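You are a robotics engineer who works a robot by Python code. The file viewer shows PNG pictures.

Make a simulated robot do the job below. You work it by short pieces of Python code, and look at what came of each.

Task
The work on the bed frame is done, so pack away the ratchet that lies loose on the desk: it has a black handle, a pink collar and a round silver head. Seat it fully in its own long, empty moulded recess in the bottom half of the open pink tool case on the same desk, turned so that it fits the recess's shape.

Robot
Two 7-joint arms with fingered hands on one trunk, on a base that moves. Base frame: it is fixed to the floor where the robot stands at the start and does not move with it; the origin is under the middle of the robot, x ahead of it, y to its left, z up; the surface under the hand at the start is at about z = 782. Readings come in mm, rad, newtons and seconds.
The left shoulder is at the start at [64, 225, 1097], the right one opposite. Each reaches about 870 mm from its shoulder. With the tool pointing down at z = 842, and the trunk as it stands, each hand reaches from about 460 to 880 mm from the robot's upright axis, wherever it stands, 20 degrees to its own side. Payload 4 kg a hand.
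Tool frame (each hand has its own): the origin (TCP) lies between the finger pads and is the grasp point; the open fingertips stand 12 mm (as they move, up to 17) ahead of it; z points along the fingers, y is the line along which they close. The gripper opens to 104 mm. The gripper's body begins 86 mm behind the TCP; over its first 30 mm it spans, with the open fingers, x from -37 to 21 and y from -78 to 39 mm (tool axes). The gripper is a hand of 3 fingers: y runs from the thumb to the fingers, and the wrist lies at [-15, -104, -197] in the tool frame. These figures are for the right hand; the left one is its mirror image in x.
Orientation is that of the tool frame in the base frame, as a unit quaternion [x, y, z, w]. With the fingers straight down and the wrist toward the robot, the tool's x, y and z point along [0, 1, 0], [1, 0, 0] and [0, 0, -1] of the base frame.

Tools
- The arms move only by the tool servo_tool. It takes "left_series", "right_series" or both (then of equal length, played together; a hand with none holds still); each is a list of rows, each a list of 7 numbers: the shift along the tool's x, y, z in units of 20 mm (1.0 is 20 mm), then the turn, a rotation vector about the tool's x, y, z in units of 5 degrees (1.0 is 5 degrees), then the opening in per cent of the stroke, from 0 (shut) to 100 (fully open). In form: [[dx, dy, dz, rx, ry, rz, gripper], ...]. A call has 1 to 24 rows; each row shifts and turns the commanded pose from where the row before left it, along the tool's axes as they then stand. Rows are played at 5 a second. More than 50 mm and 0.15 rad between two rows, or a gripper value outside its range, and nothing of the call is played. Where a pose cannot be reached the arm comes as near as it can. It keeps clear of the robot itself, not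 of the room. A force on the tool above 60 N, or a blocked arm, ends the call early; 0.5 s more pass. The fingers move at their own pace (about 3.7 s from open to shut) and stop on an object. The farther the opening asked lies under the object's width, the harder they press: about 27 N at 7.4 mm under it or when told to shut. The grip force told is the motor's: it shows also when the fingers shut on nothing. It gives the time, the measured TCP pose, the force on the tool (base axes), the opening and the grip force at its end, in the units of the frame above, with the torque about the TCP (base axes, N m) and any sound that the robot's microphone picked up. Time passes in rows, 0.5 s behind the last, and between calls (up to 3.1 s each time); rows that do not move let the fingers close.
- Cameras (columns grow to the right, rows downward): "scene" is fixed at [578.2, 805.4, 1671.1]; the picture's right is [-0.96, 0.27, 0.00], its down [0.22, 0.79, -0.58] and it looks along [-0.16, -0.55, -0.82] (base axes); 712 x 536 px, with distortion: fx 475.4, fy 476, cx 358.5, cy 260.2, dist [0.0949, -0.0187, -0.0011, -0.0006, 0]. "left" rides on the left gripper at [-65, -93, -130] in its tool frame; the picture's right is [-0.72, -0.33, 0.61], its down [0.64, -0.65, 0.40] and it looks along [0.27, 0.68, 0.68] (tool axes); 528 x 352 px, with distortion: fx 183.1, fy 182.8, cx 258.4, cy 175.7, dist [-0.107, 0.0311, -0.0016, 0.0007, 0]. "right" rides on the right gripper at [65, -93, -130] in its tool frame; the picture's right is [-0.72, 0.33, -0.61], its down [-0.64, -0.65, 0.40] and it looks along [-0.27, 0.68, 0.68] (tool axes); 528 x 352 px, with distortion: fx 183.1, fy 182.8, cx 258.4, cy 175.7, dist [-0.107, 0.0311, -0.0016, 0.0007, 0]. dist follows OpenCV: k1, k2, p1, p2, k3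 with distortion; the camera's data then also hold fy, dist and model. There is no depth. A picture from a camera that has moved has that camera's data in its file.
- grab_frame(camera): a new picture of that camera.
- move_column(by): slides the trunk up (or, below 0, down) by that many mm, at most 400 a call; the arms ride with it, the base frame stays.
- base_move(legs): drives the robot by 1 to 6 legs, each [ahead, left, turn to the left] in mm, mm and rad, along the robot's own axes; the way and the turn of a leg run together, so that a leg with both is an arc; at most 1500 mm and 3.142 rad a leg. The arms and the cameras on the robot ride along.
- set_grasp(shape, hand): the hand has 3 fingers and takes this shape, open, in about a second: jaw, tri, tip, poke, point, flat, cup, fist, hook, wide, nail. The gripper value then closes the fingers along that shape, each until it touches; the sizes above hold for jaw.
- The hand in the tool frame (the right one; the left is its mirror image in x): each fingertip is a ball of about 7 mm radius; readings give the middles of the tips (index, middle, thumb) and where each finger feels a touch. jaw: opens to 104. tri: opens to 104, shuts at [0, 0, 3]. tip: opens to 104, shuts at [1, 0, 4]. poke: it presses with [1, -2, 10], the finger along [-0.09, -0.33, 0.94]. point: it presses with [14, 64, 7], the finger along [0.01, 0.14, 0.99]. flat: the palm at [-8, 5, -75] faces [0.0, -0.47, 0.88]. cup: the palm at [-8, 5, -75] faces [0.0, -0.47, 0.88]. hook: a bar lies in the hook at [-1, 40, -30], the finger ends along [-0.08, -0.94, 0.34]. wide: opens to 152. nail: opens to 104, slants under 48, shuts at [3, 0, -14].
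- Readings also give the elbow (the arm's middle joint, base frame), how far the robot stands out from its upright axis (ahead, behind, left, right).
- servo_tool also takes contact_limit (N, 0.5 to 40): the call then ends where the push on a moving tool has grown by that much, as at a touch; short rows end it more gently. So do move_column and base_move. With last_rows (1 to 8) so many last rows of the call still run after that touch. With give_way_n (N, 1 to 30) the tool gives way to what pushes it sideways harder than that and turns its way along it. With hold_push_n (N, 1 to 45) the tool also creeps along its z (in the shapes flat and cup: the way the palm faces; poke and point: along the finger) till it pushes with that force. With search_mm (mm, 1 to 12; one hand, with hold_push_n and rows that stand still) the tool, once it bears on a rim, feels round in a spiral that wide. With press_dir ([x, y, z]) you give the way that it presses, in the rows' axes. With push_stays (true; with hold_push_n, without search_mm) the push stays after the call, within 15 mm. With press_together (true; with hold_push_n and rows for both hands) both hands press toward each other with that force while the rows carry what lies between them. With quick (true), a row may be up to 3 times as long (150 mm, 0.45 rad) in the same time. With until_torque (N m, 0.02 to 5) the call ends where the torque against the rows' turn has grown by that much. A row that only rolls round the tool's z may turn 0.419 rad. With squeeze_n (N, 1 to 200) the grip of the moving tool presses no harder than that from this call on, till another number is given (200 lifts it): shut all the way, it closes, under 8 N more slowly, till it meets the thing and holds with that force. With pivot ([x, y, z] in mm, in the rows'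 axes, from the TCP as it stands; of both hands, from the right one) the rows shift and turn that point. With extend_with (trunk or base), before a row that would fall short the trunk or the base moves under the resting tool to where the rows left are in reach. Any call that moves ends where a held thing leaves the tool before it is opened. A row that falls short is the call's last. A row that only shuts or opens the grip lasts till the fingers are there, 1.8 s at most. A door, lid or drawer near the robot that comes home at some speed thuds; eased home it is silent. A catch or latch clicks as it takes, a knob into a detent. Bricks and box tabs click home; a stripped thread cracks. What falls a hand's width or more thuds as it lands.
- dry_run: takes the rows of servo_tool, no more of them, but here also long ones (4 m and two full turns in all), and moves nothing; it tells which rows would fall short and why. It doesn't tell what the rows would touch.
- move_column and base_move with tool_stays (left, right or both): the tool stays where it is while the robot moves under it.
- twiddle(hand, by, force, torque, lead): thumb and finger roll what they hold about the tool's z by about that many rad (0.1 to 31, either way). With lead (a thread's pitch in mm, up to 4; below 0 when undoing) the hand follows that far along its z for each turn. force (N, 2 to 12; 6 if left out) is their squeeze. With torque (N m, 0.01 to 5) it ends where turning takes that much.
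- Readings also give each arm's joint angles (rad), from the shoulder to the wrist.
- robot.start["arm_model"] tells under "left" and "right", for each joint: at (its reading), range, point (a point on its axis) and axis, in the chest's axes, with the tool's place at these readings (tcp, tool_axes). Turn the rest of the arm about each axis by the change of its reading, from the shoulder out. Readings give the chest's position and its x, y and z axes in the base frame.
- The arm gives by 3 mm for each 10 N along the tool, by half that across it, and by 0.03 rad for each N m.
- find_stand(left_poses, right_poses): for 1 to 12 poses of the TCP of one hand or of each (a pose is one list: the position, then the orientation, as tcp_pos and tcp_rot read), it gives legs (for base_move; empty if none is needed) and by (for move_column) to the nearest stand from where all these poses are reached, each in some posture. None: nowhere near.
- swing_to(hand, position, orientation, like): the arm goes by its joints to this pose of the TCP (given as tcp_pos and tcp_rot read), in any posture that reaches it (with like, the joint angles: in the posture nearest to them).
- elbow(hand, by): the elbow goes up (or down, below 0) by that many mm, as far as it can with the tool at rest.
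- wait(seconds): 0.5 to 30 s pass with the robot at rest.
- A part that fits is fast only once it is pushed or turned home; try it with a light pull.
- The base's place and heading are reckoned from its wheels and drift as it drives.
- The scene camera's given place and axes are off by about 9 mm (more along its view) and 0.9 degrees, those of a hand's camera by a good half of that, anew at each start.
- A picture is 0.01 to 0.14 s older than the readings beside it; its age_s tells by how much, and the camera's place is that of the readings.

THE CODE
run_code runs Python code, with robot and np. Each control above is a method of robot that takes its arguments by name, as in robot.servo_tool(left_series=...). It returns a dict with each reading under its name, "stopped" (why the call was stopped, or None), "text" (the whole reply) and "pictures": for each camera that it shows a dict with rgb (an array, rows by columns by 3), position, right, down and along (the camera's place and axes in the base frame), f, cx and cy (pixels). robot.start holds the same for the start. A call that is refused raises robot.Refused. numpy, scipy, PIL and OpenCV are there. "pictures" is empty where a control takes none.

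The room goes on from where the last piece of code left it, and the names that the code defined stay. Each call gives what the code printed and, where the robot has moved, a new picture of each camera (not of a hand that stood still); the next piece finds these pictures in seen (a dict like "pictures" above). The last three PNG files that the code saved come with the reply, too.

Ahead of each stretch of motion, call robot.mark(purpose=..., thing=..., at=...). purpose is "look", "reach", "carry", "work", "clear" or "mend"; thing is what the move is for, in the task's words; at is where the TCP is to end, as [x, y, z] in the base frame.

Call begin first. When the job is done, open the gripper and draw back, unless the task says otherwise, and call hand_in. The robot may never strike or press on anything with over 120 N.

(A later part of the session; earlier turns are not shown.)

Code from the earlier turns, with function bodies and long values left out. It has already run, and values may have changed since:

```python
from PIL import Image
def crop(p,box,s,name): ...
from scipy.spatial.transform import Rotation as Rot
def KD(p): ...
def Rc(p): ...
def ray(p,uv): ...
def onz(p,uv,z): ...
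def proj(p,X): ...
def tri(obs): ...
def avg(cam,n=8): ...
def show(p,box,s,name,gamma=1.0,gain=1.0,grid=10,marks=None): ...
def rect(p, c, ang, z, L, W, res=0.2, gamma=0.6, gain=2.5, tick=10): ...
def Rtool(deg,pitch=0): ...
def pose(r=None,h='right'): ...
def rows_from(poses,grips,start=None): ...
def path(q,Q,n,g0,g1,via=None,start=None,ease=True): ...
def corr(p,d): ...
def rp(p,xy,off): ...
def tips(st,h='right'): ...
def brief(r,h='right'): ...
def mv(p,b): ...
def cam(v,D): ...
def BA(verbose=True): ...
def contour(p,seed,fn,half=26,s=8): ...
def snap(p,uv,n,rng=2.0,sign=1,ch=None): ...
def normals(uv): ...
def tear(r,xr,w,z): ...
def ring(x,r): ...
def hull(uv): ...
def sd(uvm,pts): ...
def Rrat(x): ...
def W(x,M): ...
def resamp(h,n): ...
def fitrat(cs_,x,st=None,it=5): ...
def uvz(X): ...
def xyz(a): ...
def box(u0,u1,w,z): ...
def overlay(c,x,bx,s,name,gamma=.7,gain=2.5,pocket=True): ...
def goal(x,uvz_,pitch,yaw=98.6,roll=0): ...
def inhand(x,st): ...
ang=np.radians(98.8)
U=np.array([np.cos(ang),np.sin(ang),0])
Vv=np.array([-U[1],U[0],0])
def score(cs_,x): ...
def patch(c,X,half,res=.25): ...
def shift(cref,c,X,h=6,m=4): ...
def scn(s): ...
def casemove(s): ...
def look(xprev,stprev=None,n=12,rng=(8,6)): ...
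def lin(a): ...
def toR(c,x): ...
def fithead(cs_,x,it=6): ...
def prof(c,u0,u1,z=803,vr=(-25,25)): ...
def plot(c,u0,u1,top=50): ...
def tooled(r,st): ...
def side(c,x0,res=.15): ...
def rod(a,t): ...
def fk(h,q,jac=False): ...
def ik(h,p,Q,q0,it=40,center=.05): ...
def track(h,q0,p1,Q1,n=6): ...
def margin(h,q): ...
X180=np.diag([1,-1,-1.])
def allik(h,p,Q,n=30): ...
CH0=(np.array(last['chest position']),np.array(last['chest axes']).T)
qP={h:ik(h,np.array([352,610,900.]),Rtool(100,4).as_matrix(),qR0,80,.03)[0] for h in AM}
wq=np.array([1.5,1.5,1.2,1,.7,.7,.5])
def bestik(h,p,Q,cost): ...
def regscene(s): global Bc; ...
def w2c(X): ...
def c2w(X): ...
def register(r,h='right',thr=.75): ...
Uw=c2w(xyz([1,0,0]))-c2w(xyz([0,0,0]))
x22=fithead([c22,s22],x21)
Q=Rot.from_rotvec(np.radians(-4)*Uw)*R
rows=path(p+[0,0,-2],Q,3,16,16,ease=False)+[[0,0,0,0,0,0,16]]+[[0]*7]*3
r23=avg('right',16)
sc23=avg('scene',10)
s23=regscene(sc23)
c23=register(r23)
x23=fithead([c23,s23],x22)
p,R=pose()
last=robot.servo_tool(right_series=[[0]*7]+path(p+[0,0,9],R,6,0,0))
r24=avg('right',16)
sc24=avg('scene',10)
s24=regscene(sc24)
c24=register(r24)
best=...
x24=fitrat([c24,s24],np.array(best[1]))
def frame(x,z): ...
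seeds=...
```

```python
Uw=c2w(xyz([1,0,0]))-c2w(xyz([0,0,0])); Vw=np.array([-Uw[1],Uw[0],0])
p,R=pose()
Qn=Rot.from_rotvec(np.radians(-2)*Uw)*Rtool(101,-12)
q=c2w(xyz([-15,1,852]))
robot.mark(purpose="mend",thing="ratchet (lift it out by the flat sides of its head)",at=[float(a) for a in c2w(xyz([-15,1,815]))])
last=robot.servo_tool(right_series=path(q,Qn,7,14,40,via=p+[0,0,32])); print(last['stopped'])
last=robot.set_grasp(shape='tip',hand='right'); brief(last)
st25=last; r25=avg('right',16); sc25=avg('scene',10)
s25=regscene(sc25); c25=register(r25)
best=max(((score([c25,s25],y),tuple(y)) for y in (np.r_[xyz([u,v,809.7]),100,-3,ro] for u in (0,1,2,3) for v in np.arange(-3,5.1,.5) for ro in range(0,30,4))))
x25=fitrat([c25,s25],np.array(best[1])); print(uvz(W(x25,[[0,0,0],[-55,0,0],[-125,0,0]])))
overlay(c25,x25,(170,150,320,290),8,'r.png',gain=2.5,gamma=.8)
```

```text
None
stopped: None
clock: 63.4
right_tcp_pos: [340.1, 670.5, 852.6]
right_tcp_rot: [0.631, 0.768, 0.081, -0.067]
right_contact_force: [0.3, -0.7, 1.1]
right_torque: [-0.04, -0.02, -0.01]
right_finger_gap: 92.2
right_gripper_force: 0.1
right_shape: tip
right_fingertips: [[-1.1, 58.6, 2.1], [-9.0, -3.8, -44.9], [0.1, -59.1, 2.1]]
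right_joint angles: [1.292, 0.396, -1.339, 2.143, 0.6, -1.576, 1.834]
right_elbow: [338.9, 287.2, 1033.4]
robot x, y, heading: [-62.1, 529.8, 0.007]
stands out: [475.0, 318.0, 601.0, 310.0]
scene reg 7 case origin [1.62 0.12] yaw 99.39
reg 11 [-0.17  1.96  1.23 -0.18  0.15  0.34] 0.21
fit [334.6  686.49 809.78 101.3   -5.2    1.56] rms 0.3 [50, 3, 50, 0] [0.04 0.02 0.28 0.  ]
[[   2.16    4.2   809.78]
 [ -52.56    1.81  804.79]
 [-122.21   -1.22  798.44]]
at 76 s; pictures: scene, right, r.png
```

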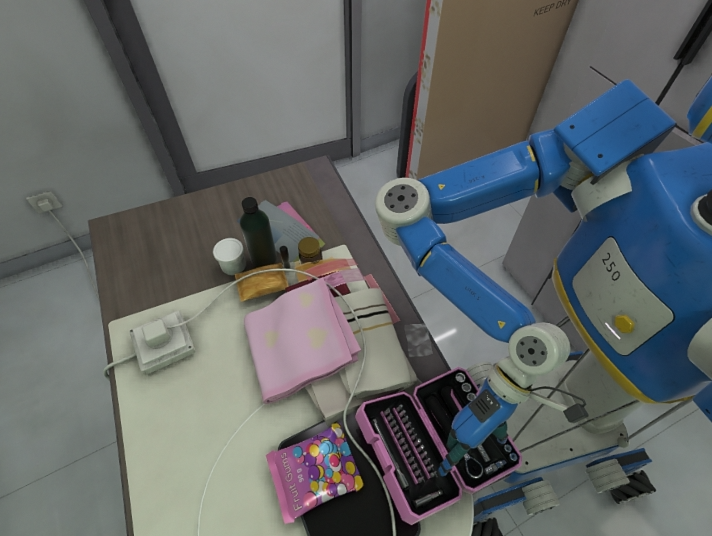

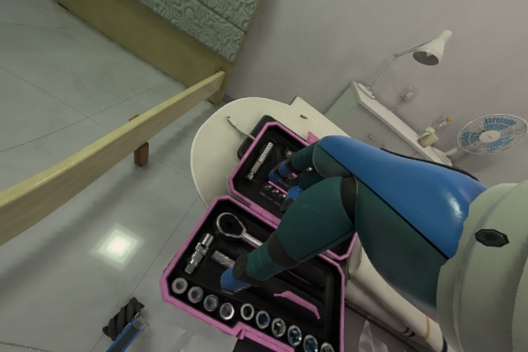

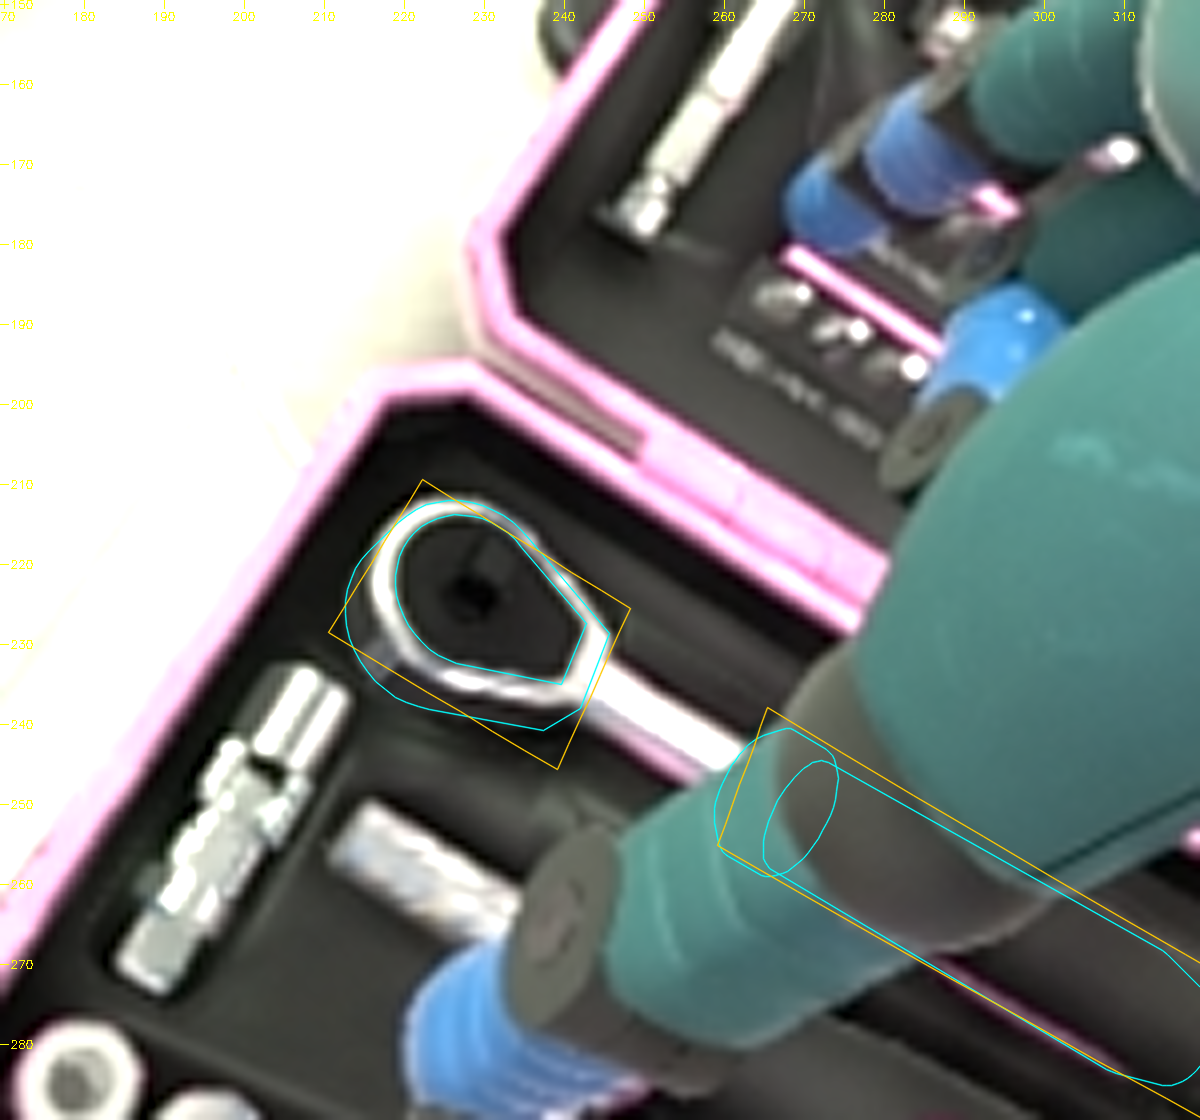

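```python
p,R=pose(); off=np.array([-1,1.2,-.9])
q=c2w(xyz(np.array([-13.8,3.7,831])-off))
last=robot.servo_tool(right_series=path(q,R,15,19.5,19.5,ease=False)+[[0,0,0,0,0,0,19.5]]*2); brief(last)
st26=last; r26=avg('right',6); sc26=avg('scene',4)
s26=regscene(sc26); c26=register(r26)
print(uvz(w2c(tips(last))),uvz(c26['fix'](tips(last))))
show(c26,(190,150,310,260),9,'r.png',gain=2.5,gamma=.8,marks=proj(c26,c26['fix'](tips(last)))); show(s26,(430,420,505,495),12,'s.png',gain=2,gamma=.8,marks=proj(s26,c26['fix'](tips(last))))
```

```text
stopped: None
clock: 81.6
right_tcp_pos: [337.7, 674.5, 831.6]
right_tcp_rot: [0.631, 0.768, 0.081, -0.067]
right_contact_force: [-1.4, -0.4, -0.1]
right_mean force: [0.4, 0.09, 0.05]
right_torque: [0.01, -0.01, 0.0]
right_finger_gap: 21.8
right_gripper_force: 0.1
right_shape: tip
right_fingertips: [[0.7, 17.5, 4.8], [-8.7, -3.9, -47.4], [0.1, -17.7, 2.5]]
right_joint angles: [1.26, 0.377, -1.381, 2.124, 0.548, -1.56, 1.847]
right_elbow: [334.7, 289.4, 1021.6]
right joints allow a turn about the tool's z of: [1.396, -2.443]
robot x, y, heading: [-62.1, 529.8, 0.007]
stands out: [473.0, 318.0, 601.0, 308.0]
scene reg 9 case origin [1.62 0.09] yaw 99.35
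reg 9 [ 0.17  1.05  1.35 -0.24  0.17  0.29] 0.31
[[ -9.59 -14.63 827.75]
 [-30.16   8.15 876.01]
 [-11.64  20.59 828.47]] [[-11.21 -14.54 826.14]
 [-31.63   8.33 874.42]
 [-13.    20.69 826.9 ]]
at 82 s; pictures: scene, right, r.png, s.png
```

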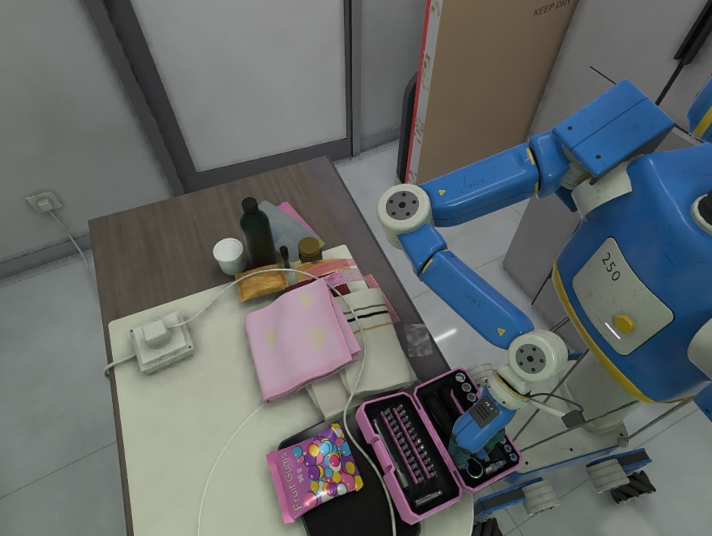

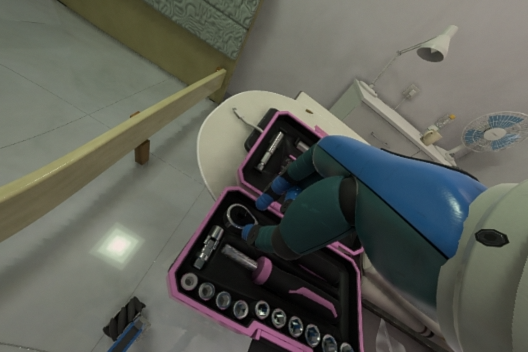

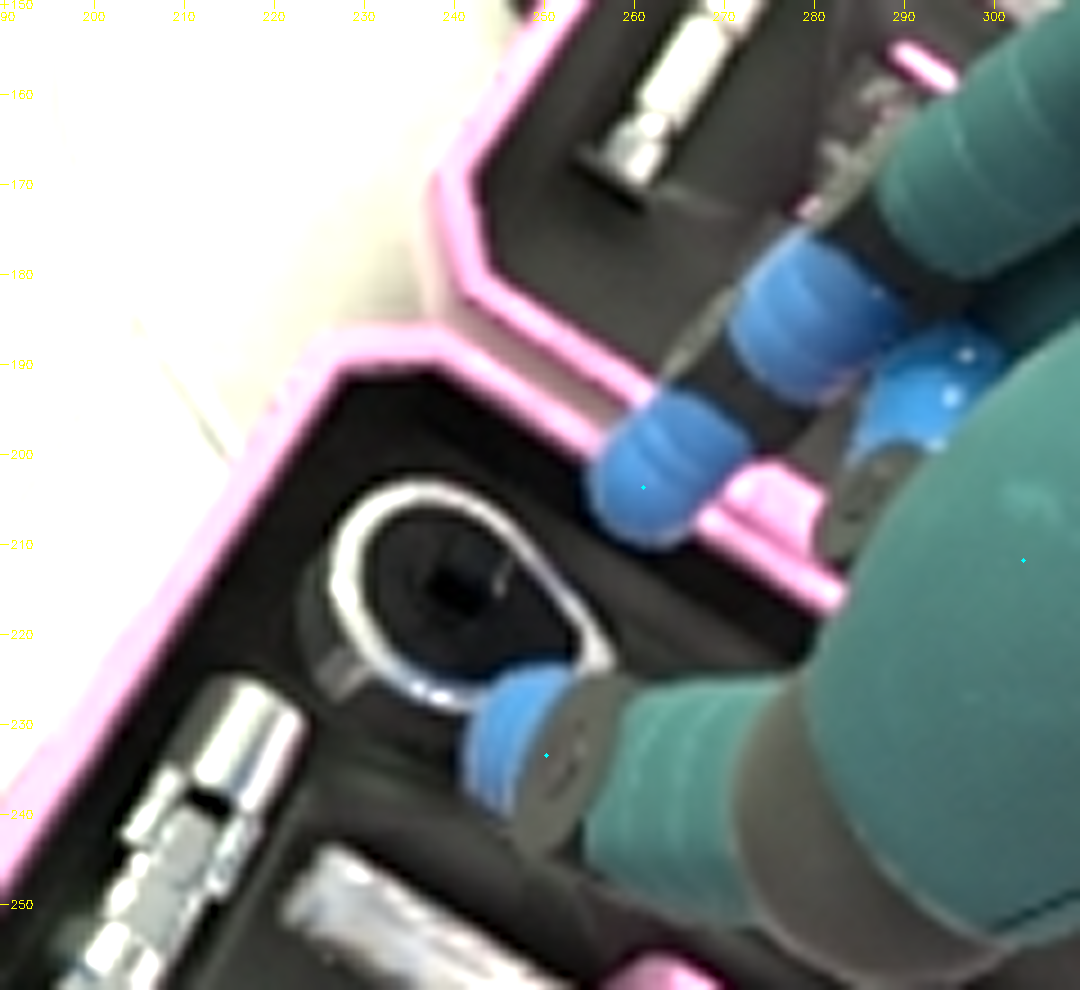

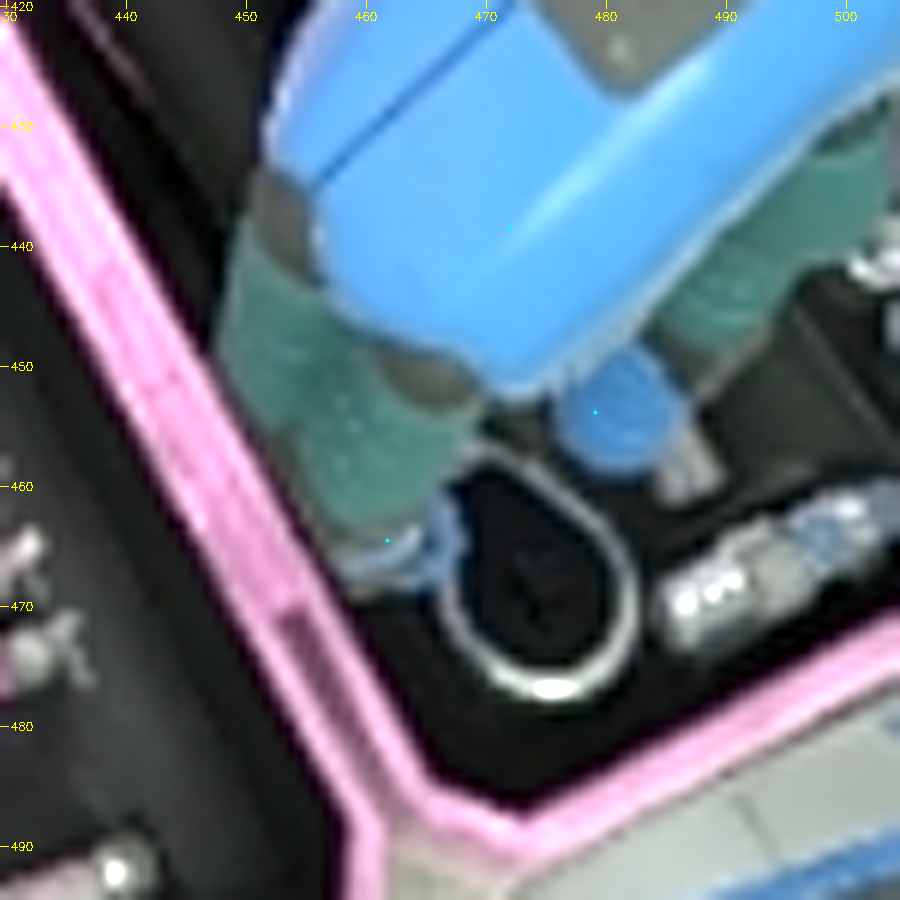

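```python
p,R=pose(); d=-1.5*Uw+0.6*Vw
last=robot.servo_tool(right_series=path(p+d+[0,0,-17],R,10,19.5,19.5,via=p+d+[0,0,-8],ease=False),contact_limit=4); brief(last)
st27=last; r27=avg('right',6); sc27=avg('scene',4)
s27=regscene(sc27); c27=register(r27)
print(uvz(w2c(tips(last))),uvz(c27['fix'](tips(last))))
overlay(c27,x25,(190,150,310,260),9,'r.png',gain=2.5,gamma=.8); show(s27,(430,420,505,495),12,'s.png',gain=2,gamma=.8,marks=proj(s27,c27['fix'](tips(last))))
```

```text
stopped: None
clock: 84.0
right_tcp_pos: [337.2, 671.9, 814.5]
right_tcp_rot: [0.631, 0.768, 0.082, -0.068]
right_contact_force: [0.5, -0.7, -0.5]
right_torque: [-0.03, 0.01, -0.01]
right_finger_gap: 21.5
right_gripper_force: 0.0
right_shape: tip
right_fingertips: [[0.7, 17.5, 4.8], [-8.7, -3.9, -47.4], [0.1, -17.7, 2.5]]
right_joint angles: [1.241, 0.379, -1.419, 2.112, 0.51, -1.532, 1.861]
right_elbow: [335.0, 289.9, 1012.3]
right joints allow a turn about the tool's z of: [1.396, -2.793]
robot x, y, heading: [-62.1, 529.8, 0.007]
stands out: [471.0, 318.0, 601.0, 312.0]
scene reg 7 case origin [1.62 0.08] yaw 99.34
reg 10 [ 0.79  0.94  0.2  -0.15  0.02  0.36] 0.25
[[-12.07 -13.71 810.66]
 [-32.77   9.08 858.86]
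 [-14.12  21.51 811.37]] [[-13.44 -13.12 810.08]
 [-34.17   9.72 858.24]
 [-15.29  22.11 810.83]]
at 84 s; pictures: scene, right, r.png, s.png
```

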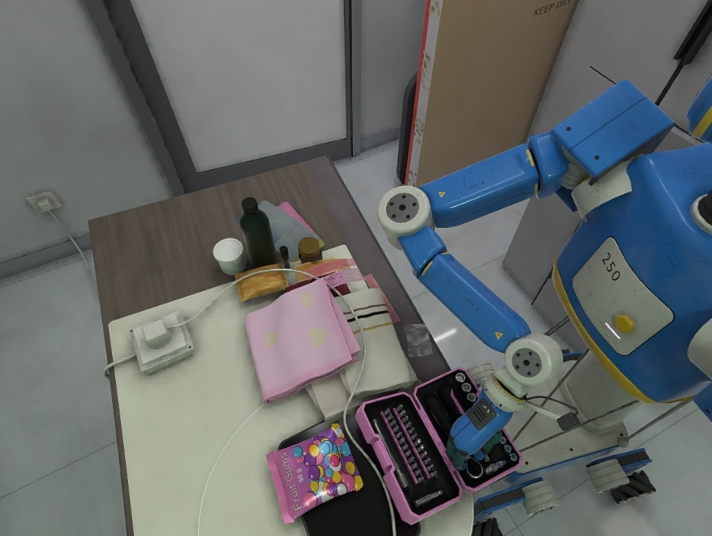

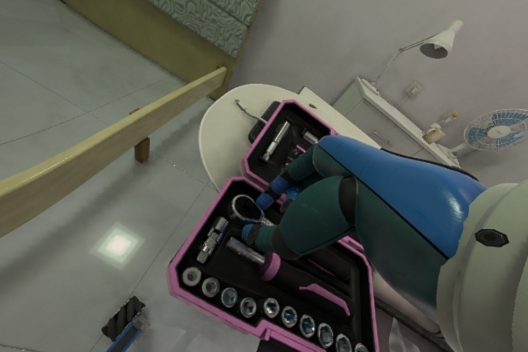

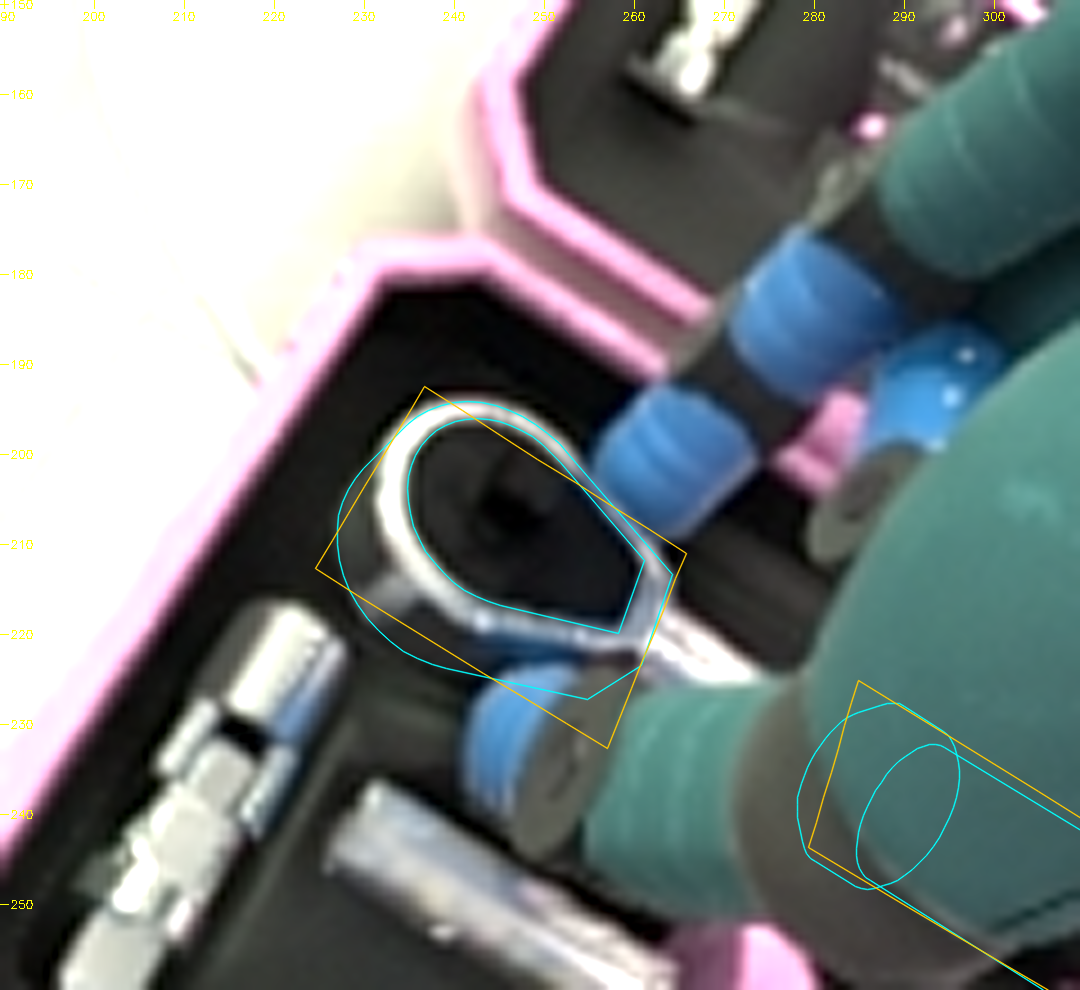

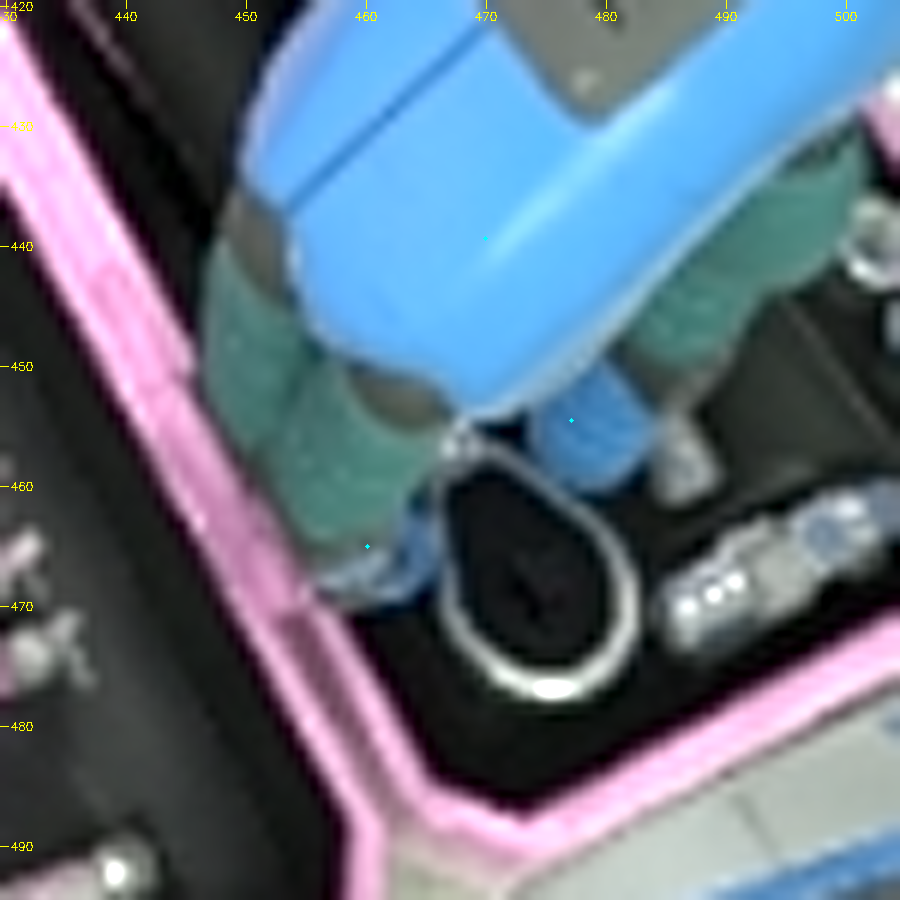

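```python
p,R=pose()
rows=path(p+1.0*Uw+[0,0,-1],R,1,19.5,19.5,ease=False)+[[0,0,0,0,0,0,19.5]]+[[0]*7]*3
last=robot.servo_tool(right_series=rows,squeeze_n=13); brief(last)
st28=last; r28=avg('right',6); sc28=avg('scene',4)
s28=regscene(sc28); c28=register(r28)
print(uvz(w2c(tips(last))),uvz(c28['fix'](tips(last))))
overlay(c28,x25,(190,150,310,260),9,'r.png',gain=2.5,gamma=.8); overlay(s28,x25,(430,420,505,495),12,'s.png',gain=2,gamma=.8)
```

```text
stopped: None
clock: 85.9
right_tcp_pos: [337.8, 672.5, 812.3]
right_tcp_rot: [0.631, 0.768, 0.081, -0.067]
right_contact_force: [0.5, -1.3, -0.2]
right_mean force: [0.25, -0.79, 0.42]
right_torque: [-0.02, 0.02, -0.01]
right_finger_gap: 18.1
right_gripper_force: 5.4
right_shape: tip
right_fingertips: [[0.1, 14.6, 2.6], [-9.0, -4.0, -55.2], [0.3, -14.7, 1.5]]
right_touch: [[2.1, 10.3, 2.6], -, [1.8, -10.4, 4.3]]
right_joint angles: [1.239, 0.374, -1.421, 2.108, 0.51, -1.534, 1.861]
right_elbow: [331.1, 288.7, 1012.7]
right joints allow a turn about the tool's z of: [1.396, -2.793]
robot x, y, heading: [-62.1, 529.8, 0.007]
stands out: [471.0, 318.0, 601.0, 311.0]
scene reg 9 case origin [1.7  0.19] yaw 99.39
reg 10 [-0.06  0.81  0.27 -0.11 -0.1   0.42] 0.34
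[[-12.79 -11.55 810.36]
 [-34.13   8.65 864.27]
 [-13.62  17.76 810.31]] [[-12.96 -10.76 809.28]
 [-34.5    9.44 863.11]
 [-13.64  18.55 809.28]]
at 86 s; pictures: scene, right, r.png, s.png
```

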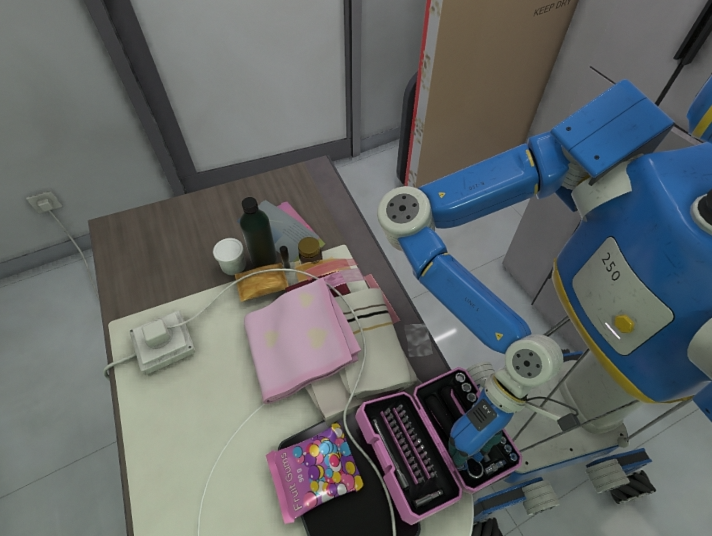

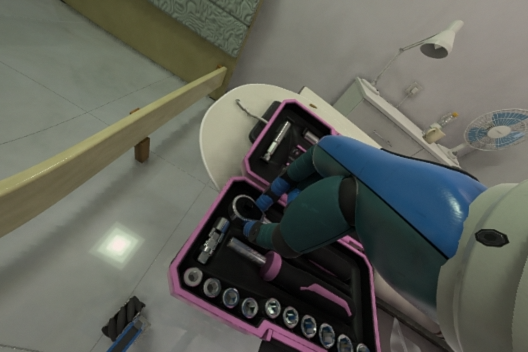

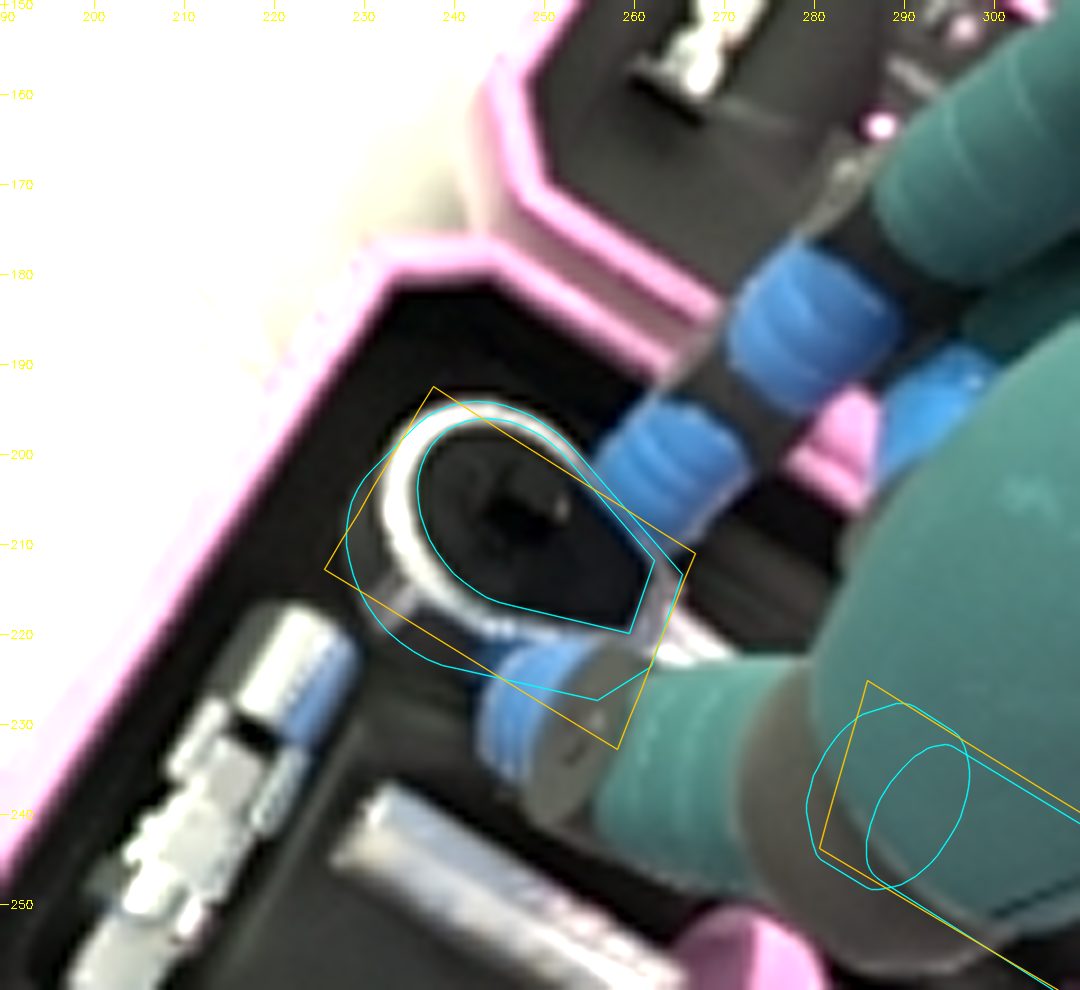

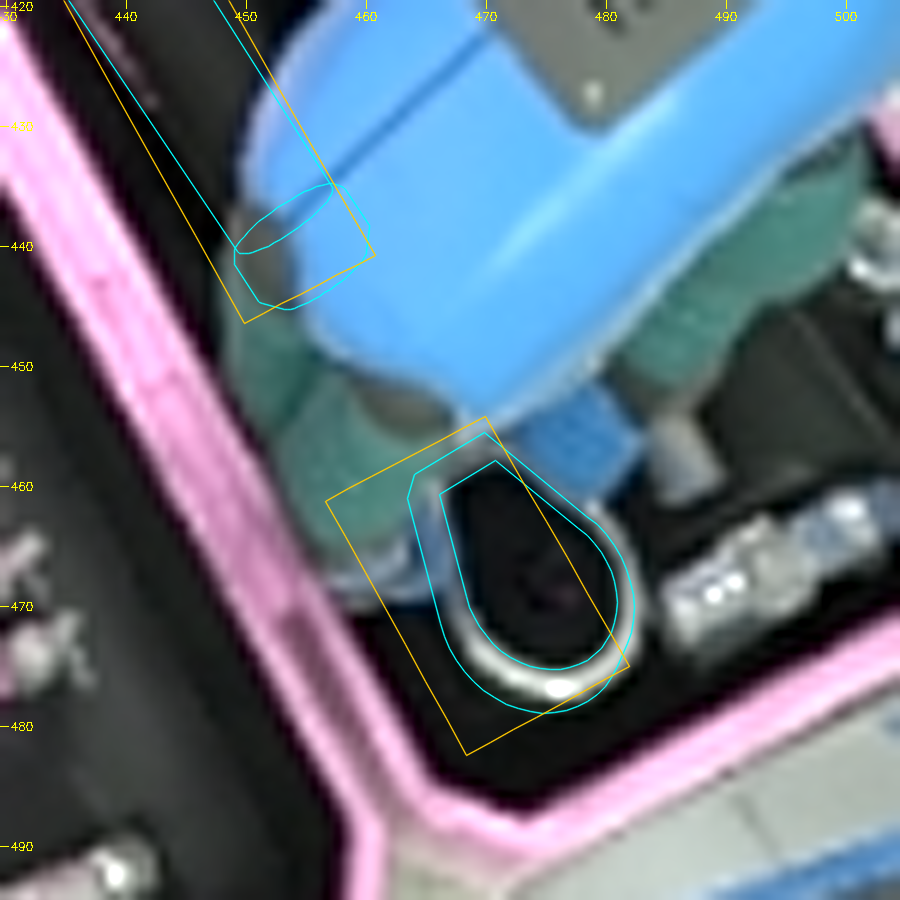

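```python
p,R=pose(); piv=c2w(xyz([-127,-1,804])); p28,R28=p,R
def arc(a): 
    dR=Rot.from_rotvec(-np.radians(a)*Vw); return piv+dR.apply(p28-piv),dR*R28
s=(1-np.cos(np.pi*np.arange(1,9)/8))/2
rows=rows_from([arc(22*a) for a in s],[0]*8); print(arc(22)[0],robot.dry_run(right_series=rows)['text'])
last=robot.servo_tool(right_series=[[0]*7]+rows); brief(last)
st29=last; r29=avg('right',6); sc29=avg('scene',4); l29=avg('left',8)
s29=regscene(sc29)
show(r29,(170,140,350,300),6,'r.png',gain=3,gamma=.8); show(s29,(410,385,505,495),9,'s.png',gain=3,gamma=.8); show(l29,(420,20,528,140),8,'l.png',gain=2,gamma=.8)
```

```text
[339.66 661.3  854.09] every row is in reach
right fingertips at the last pose, as now bent (base frame): [[353.0, 667.0, 854.0], [340.0, 624.0, 896.0], [324.0, 661.0, 853.0]]
stopped: stopped in row 6 (right hand): the held thing left the tool; the commanded pose is now the measured one
clock: 87.5
right_tcp_pos: [337.9, 667.6, 841.8]
right_tcp_rot: [0.618, 0.751, 0.163, -0.164]
right_contact_force: [-0.4, -0.4, 0.1]
right_torque: [0.01, 0.01, -0.01]
right_finger_gap: 0.7
right_gripper_force: 0.5
right_shape: tip
right_fingertips: [[1.0, 10.1, 5.0], [-8.1, -3.8, -47.9], [0.1, -7.5, 3.1]]
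right_joint angles: [1.141, 0.529, -1.347, 2.229, 0.433, -1.342, 1.929]
right_elbow: [320.0, 234.4, 1003.3]
right joints allow a turn about the tool's z of: [1.396, -5.236]
robot x, y, heading: [-62.1, 529.8, 0.007]
stands out: [456.0, 318.0, 600.0, 363.0]
stopped in row 6 (right hand): the held thing left the tool; the commanded pose is now the measured one
scene reg 11 case origin [ 1.98 -0.02] yaw 99.28
at 87 s; pictures: scene, right, r.png, s.png, l.png
```

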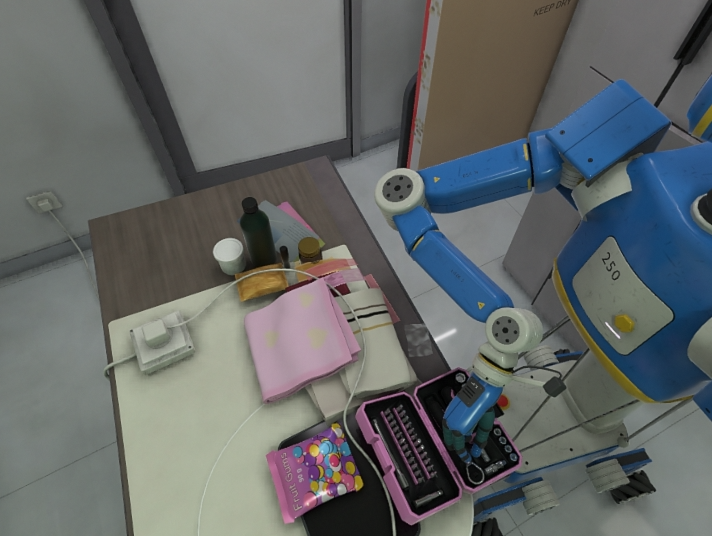

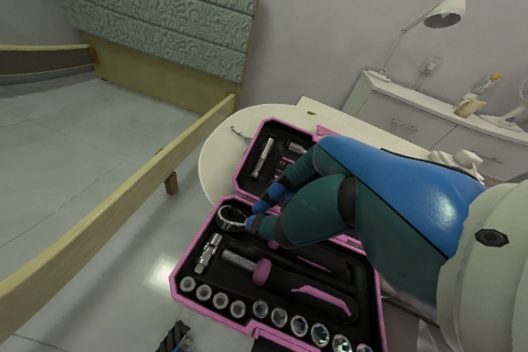

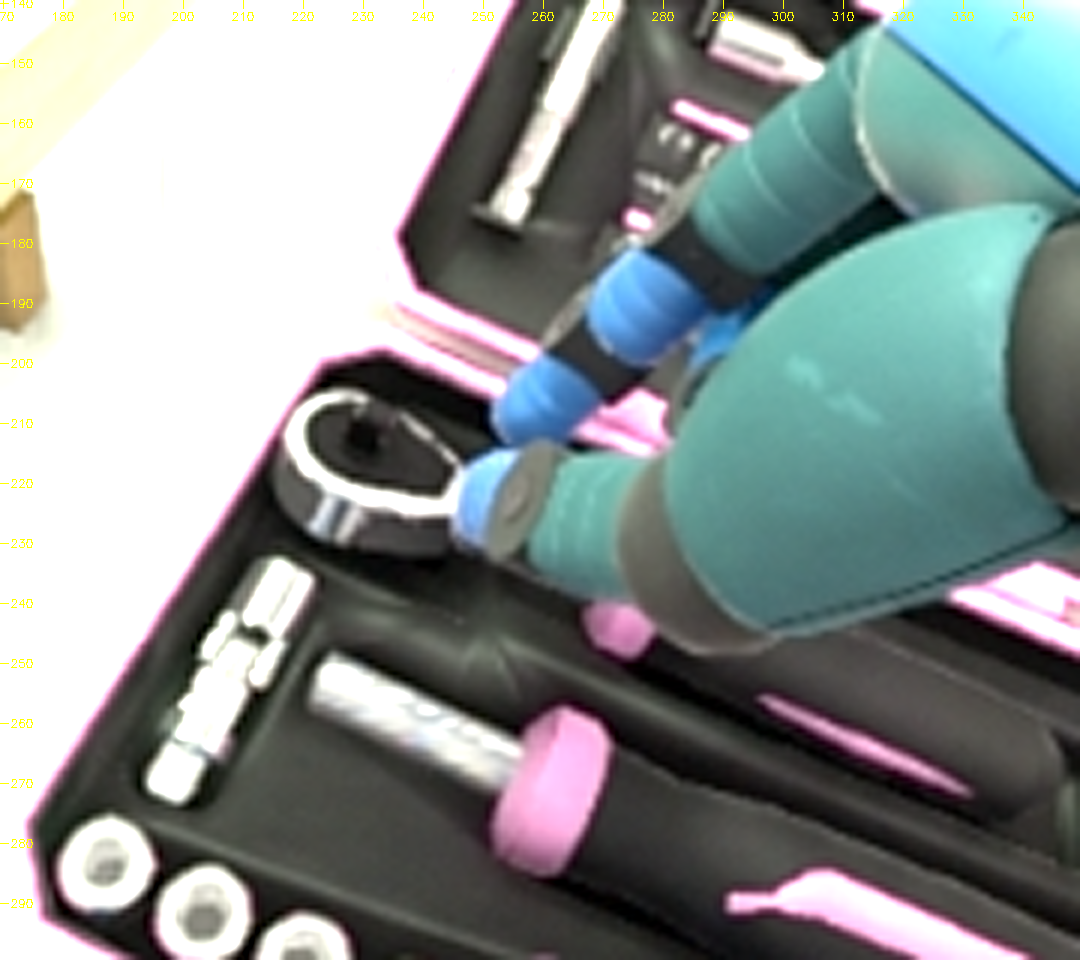

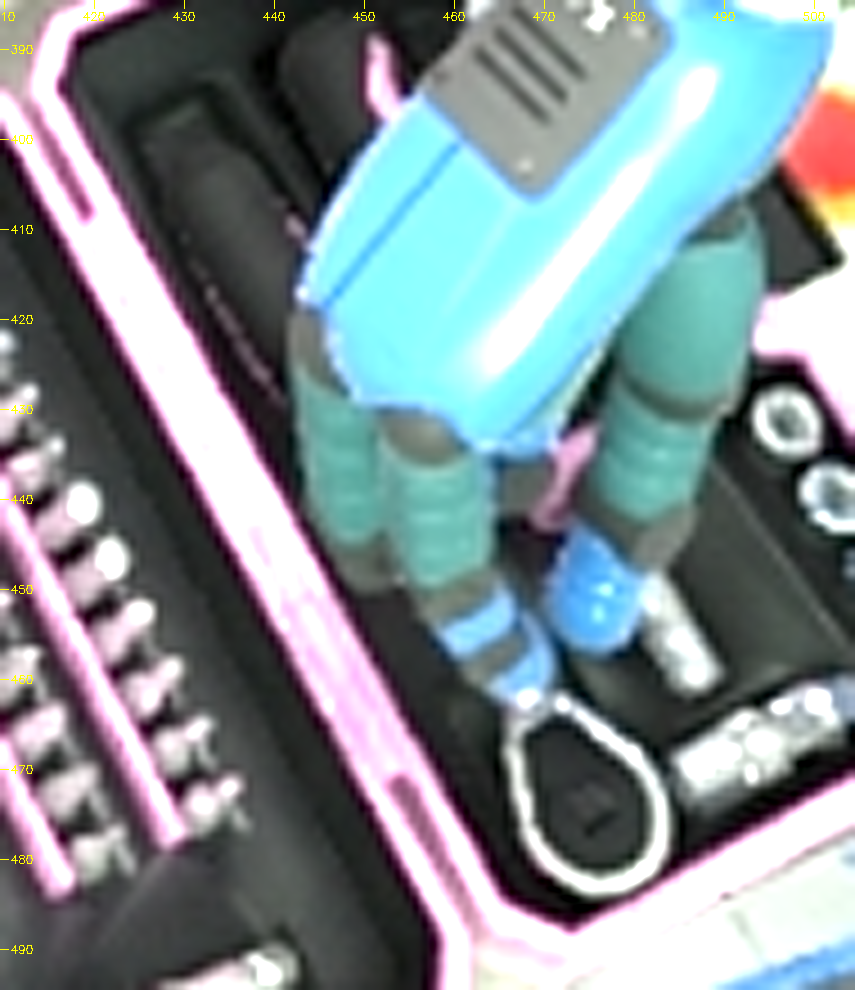

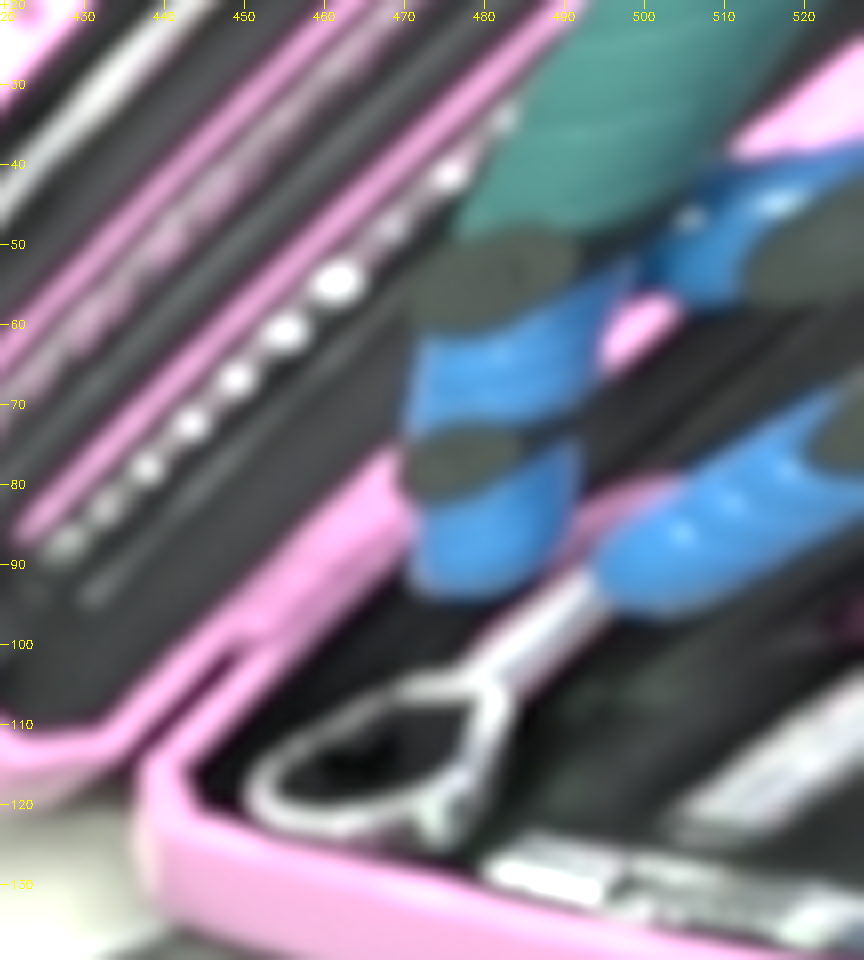

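```python
r29=avg('right',16); sc29=avg('scene',10); s29=regscene(sc29); c29=register(r29); last2=robot.grab_frame(camera='scene')
h,_=tri([(c29,(231,214.5)),(s29,(475.3,472.5))]); print(uvz(h),_)
x29=fithead([c29,s29],np.r_[h-[0,0,4]+U+Vv,100,-3,5])
print(uvz(W(x29,[[0,0,0],[-25,0,0],[-42,0,0],[-55,0,0],[-125,0,0]])))
overlay(c29,x29,(190,180,360,300),7,'r.png',gain=3,gamma=.8)
Image.fromarray(np.vstack([rect(c,xyz([-60,8,0])[:2],ang,809,180,76,res=.125,gamma=.8,gain=g) for c,g in ((c29,3),(s29,2.5))])).save('rect.png')
Image.fromarray(np.vstack([plot(c29,-118,-106),plot(s29,-118,-110)])).save('prof.png')
```

```text
scene reg 11 case origin [ 2.03 -0.02] yaw 99.28
reg 11 [-0.58  0.93  1.36 -0.32  0.21  0.28] 0.16
[  7.41   1.15 819.31] [np.float64(0.3), np.float64(0.3)]
head [  9.93   1.71 812.24] [99.94 -2.74 18.65] [54, 58]
[[   9.93    1.71  812.24]
 [ -15.04    1.21  811.05]
 [ -32.02    0.87  810.24]
 [ -45.      0.61  809.61]
 [-114.9    -0.77  806.27]]
at 87 s; pictures: r.png, rect.png, prof.png
```

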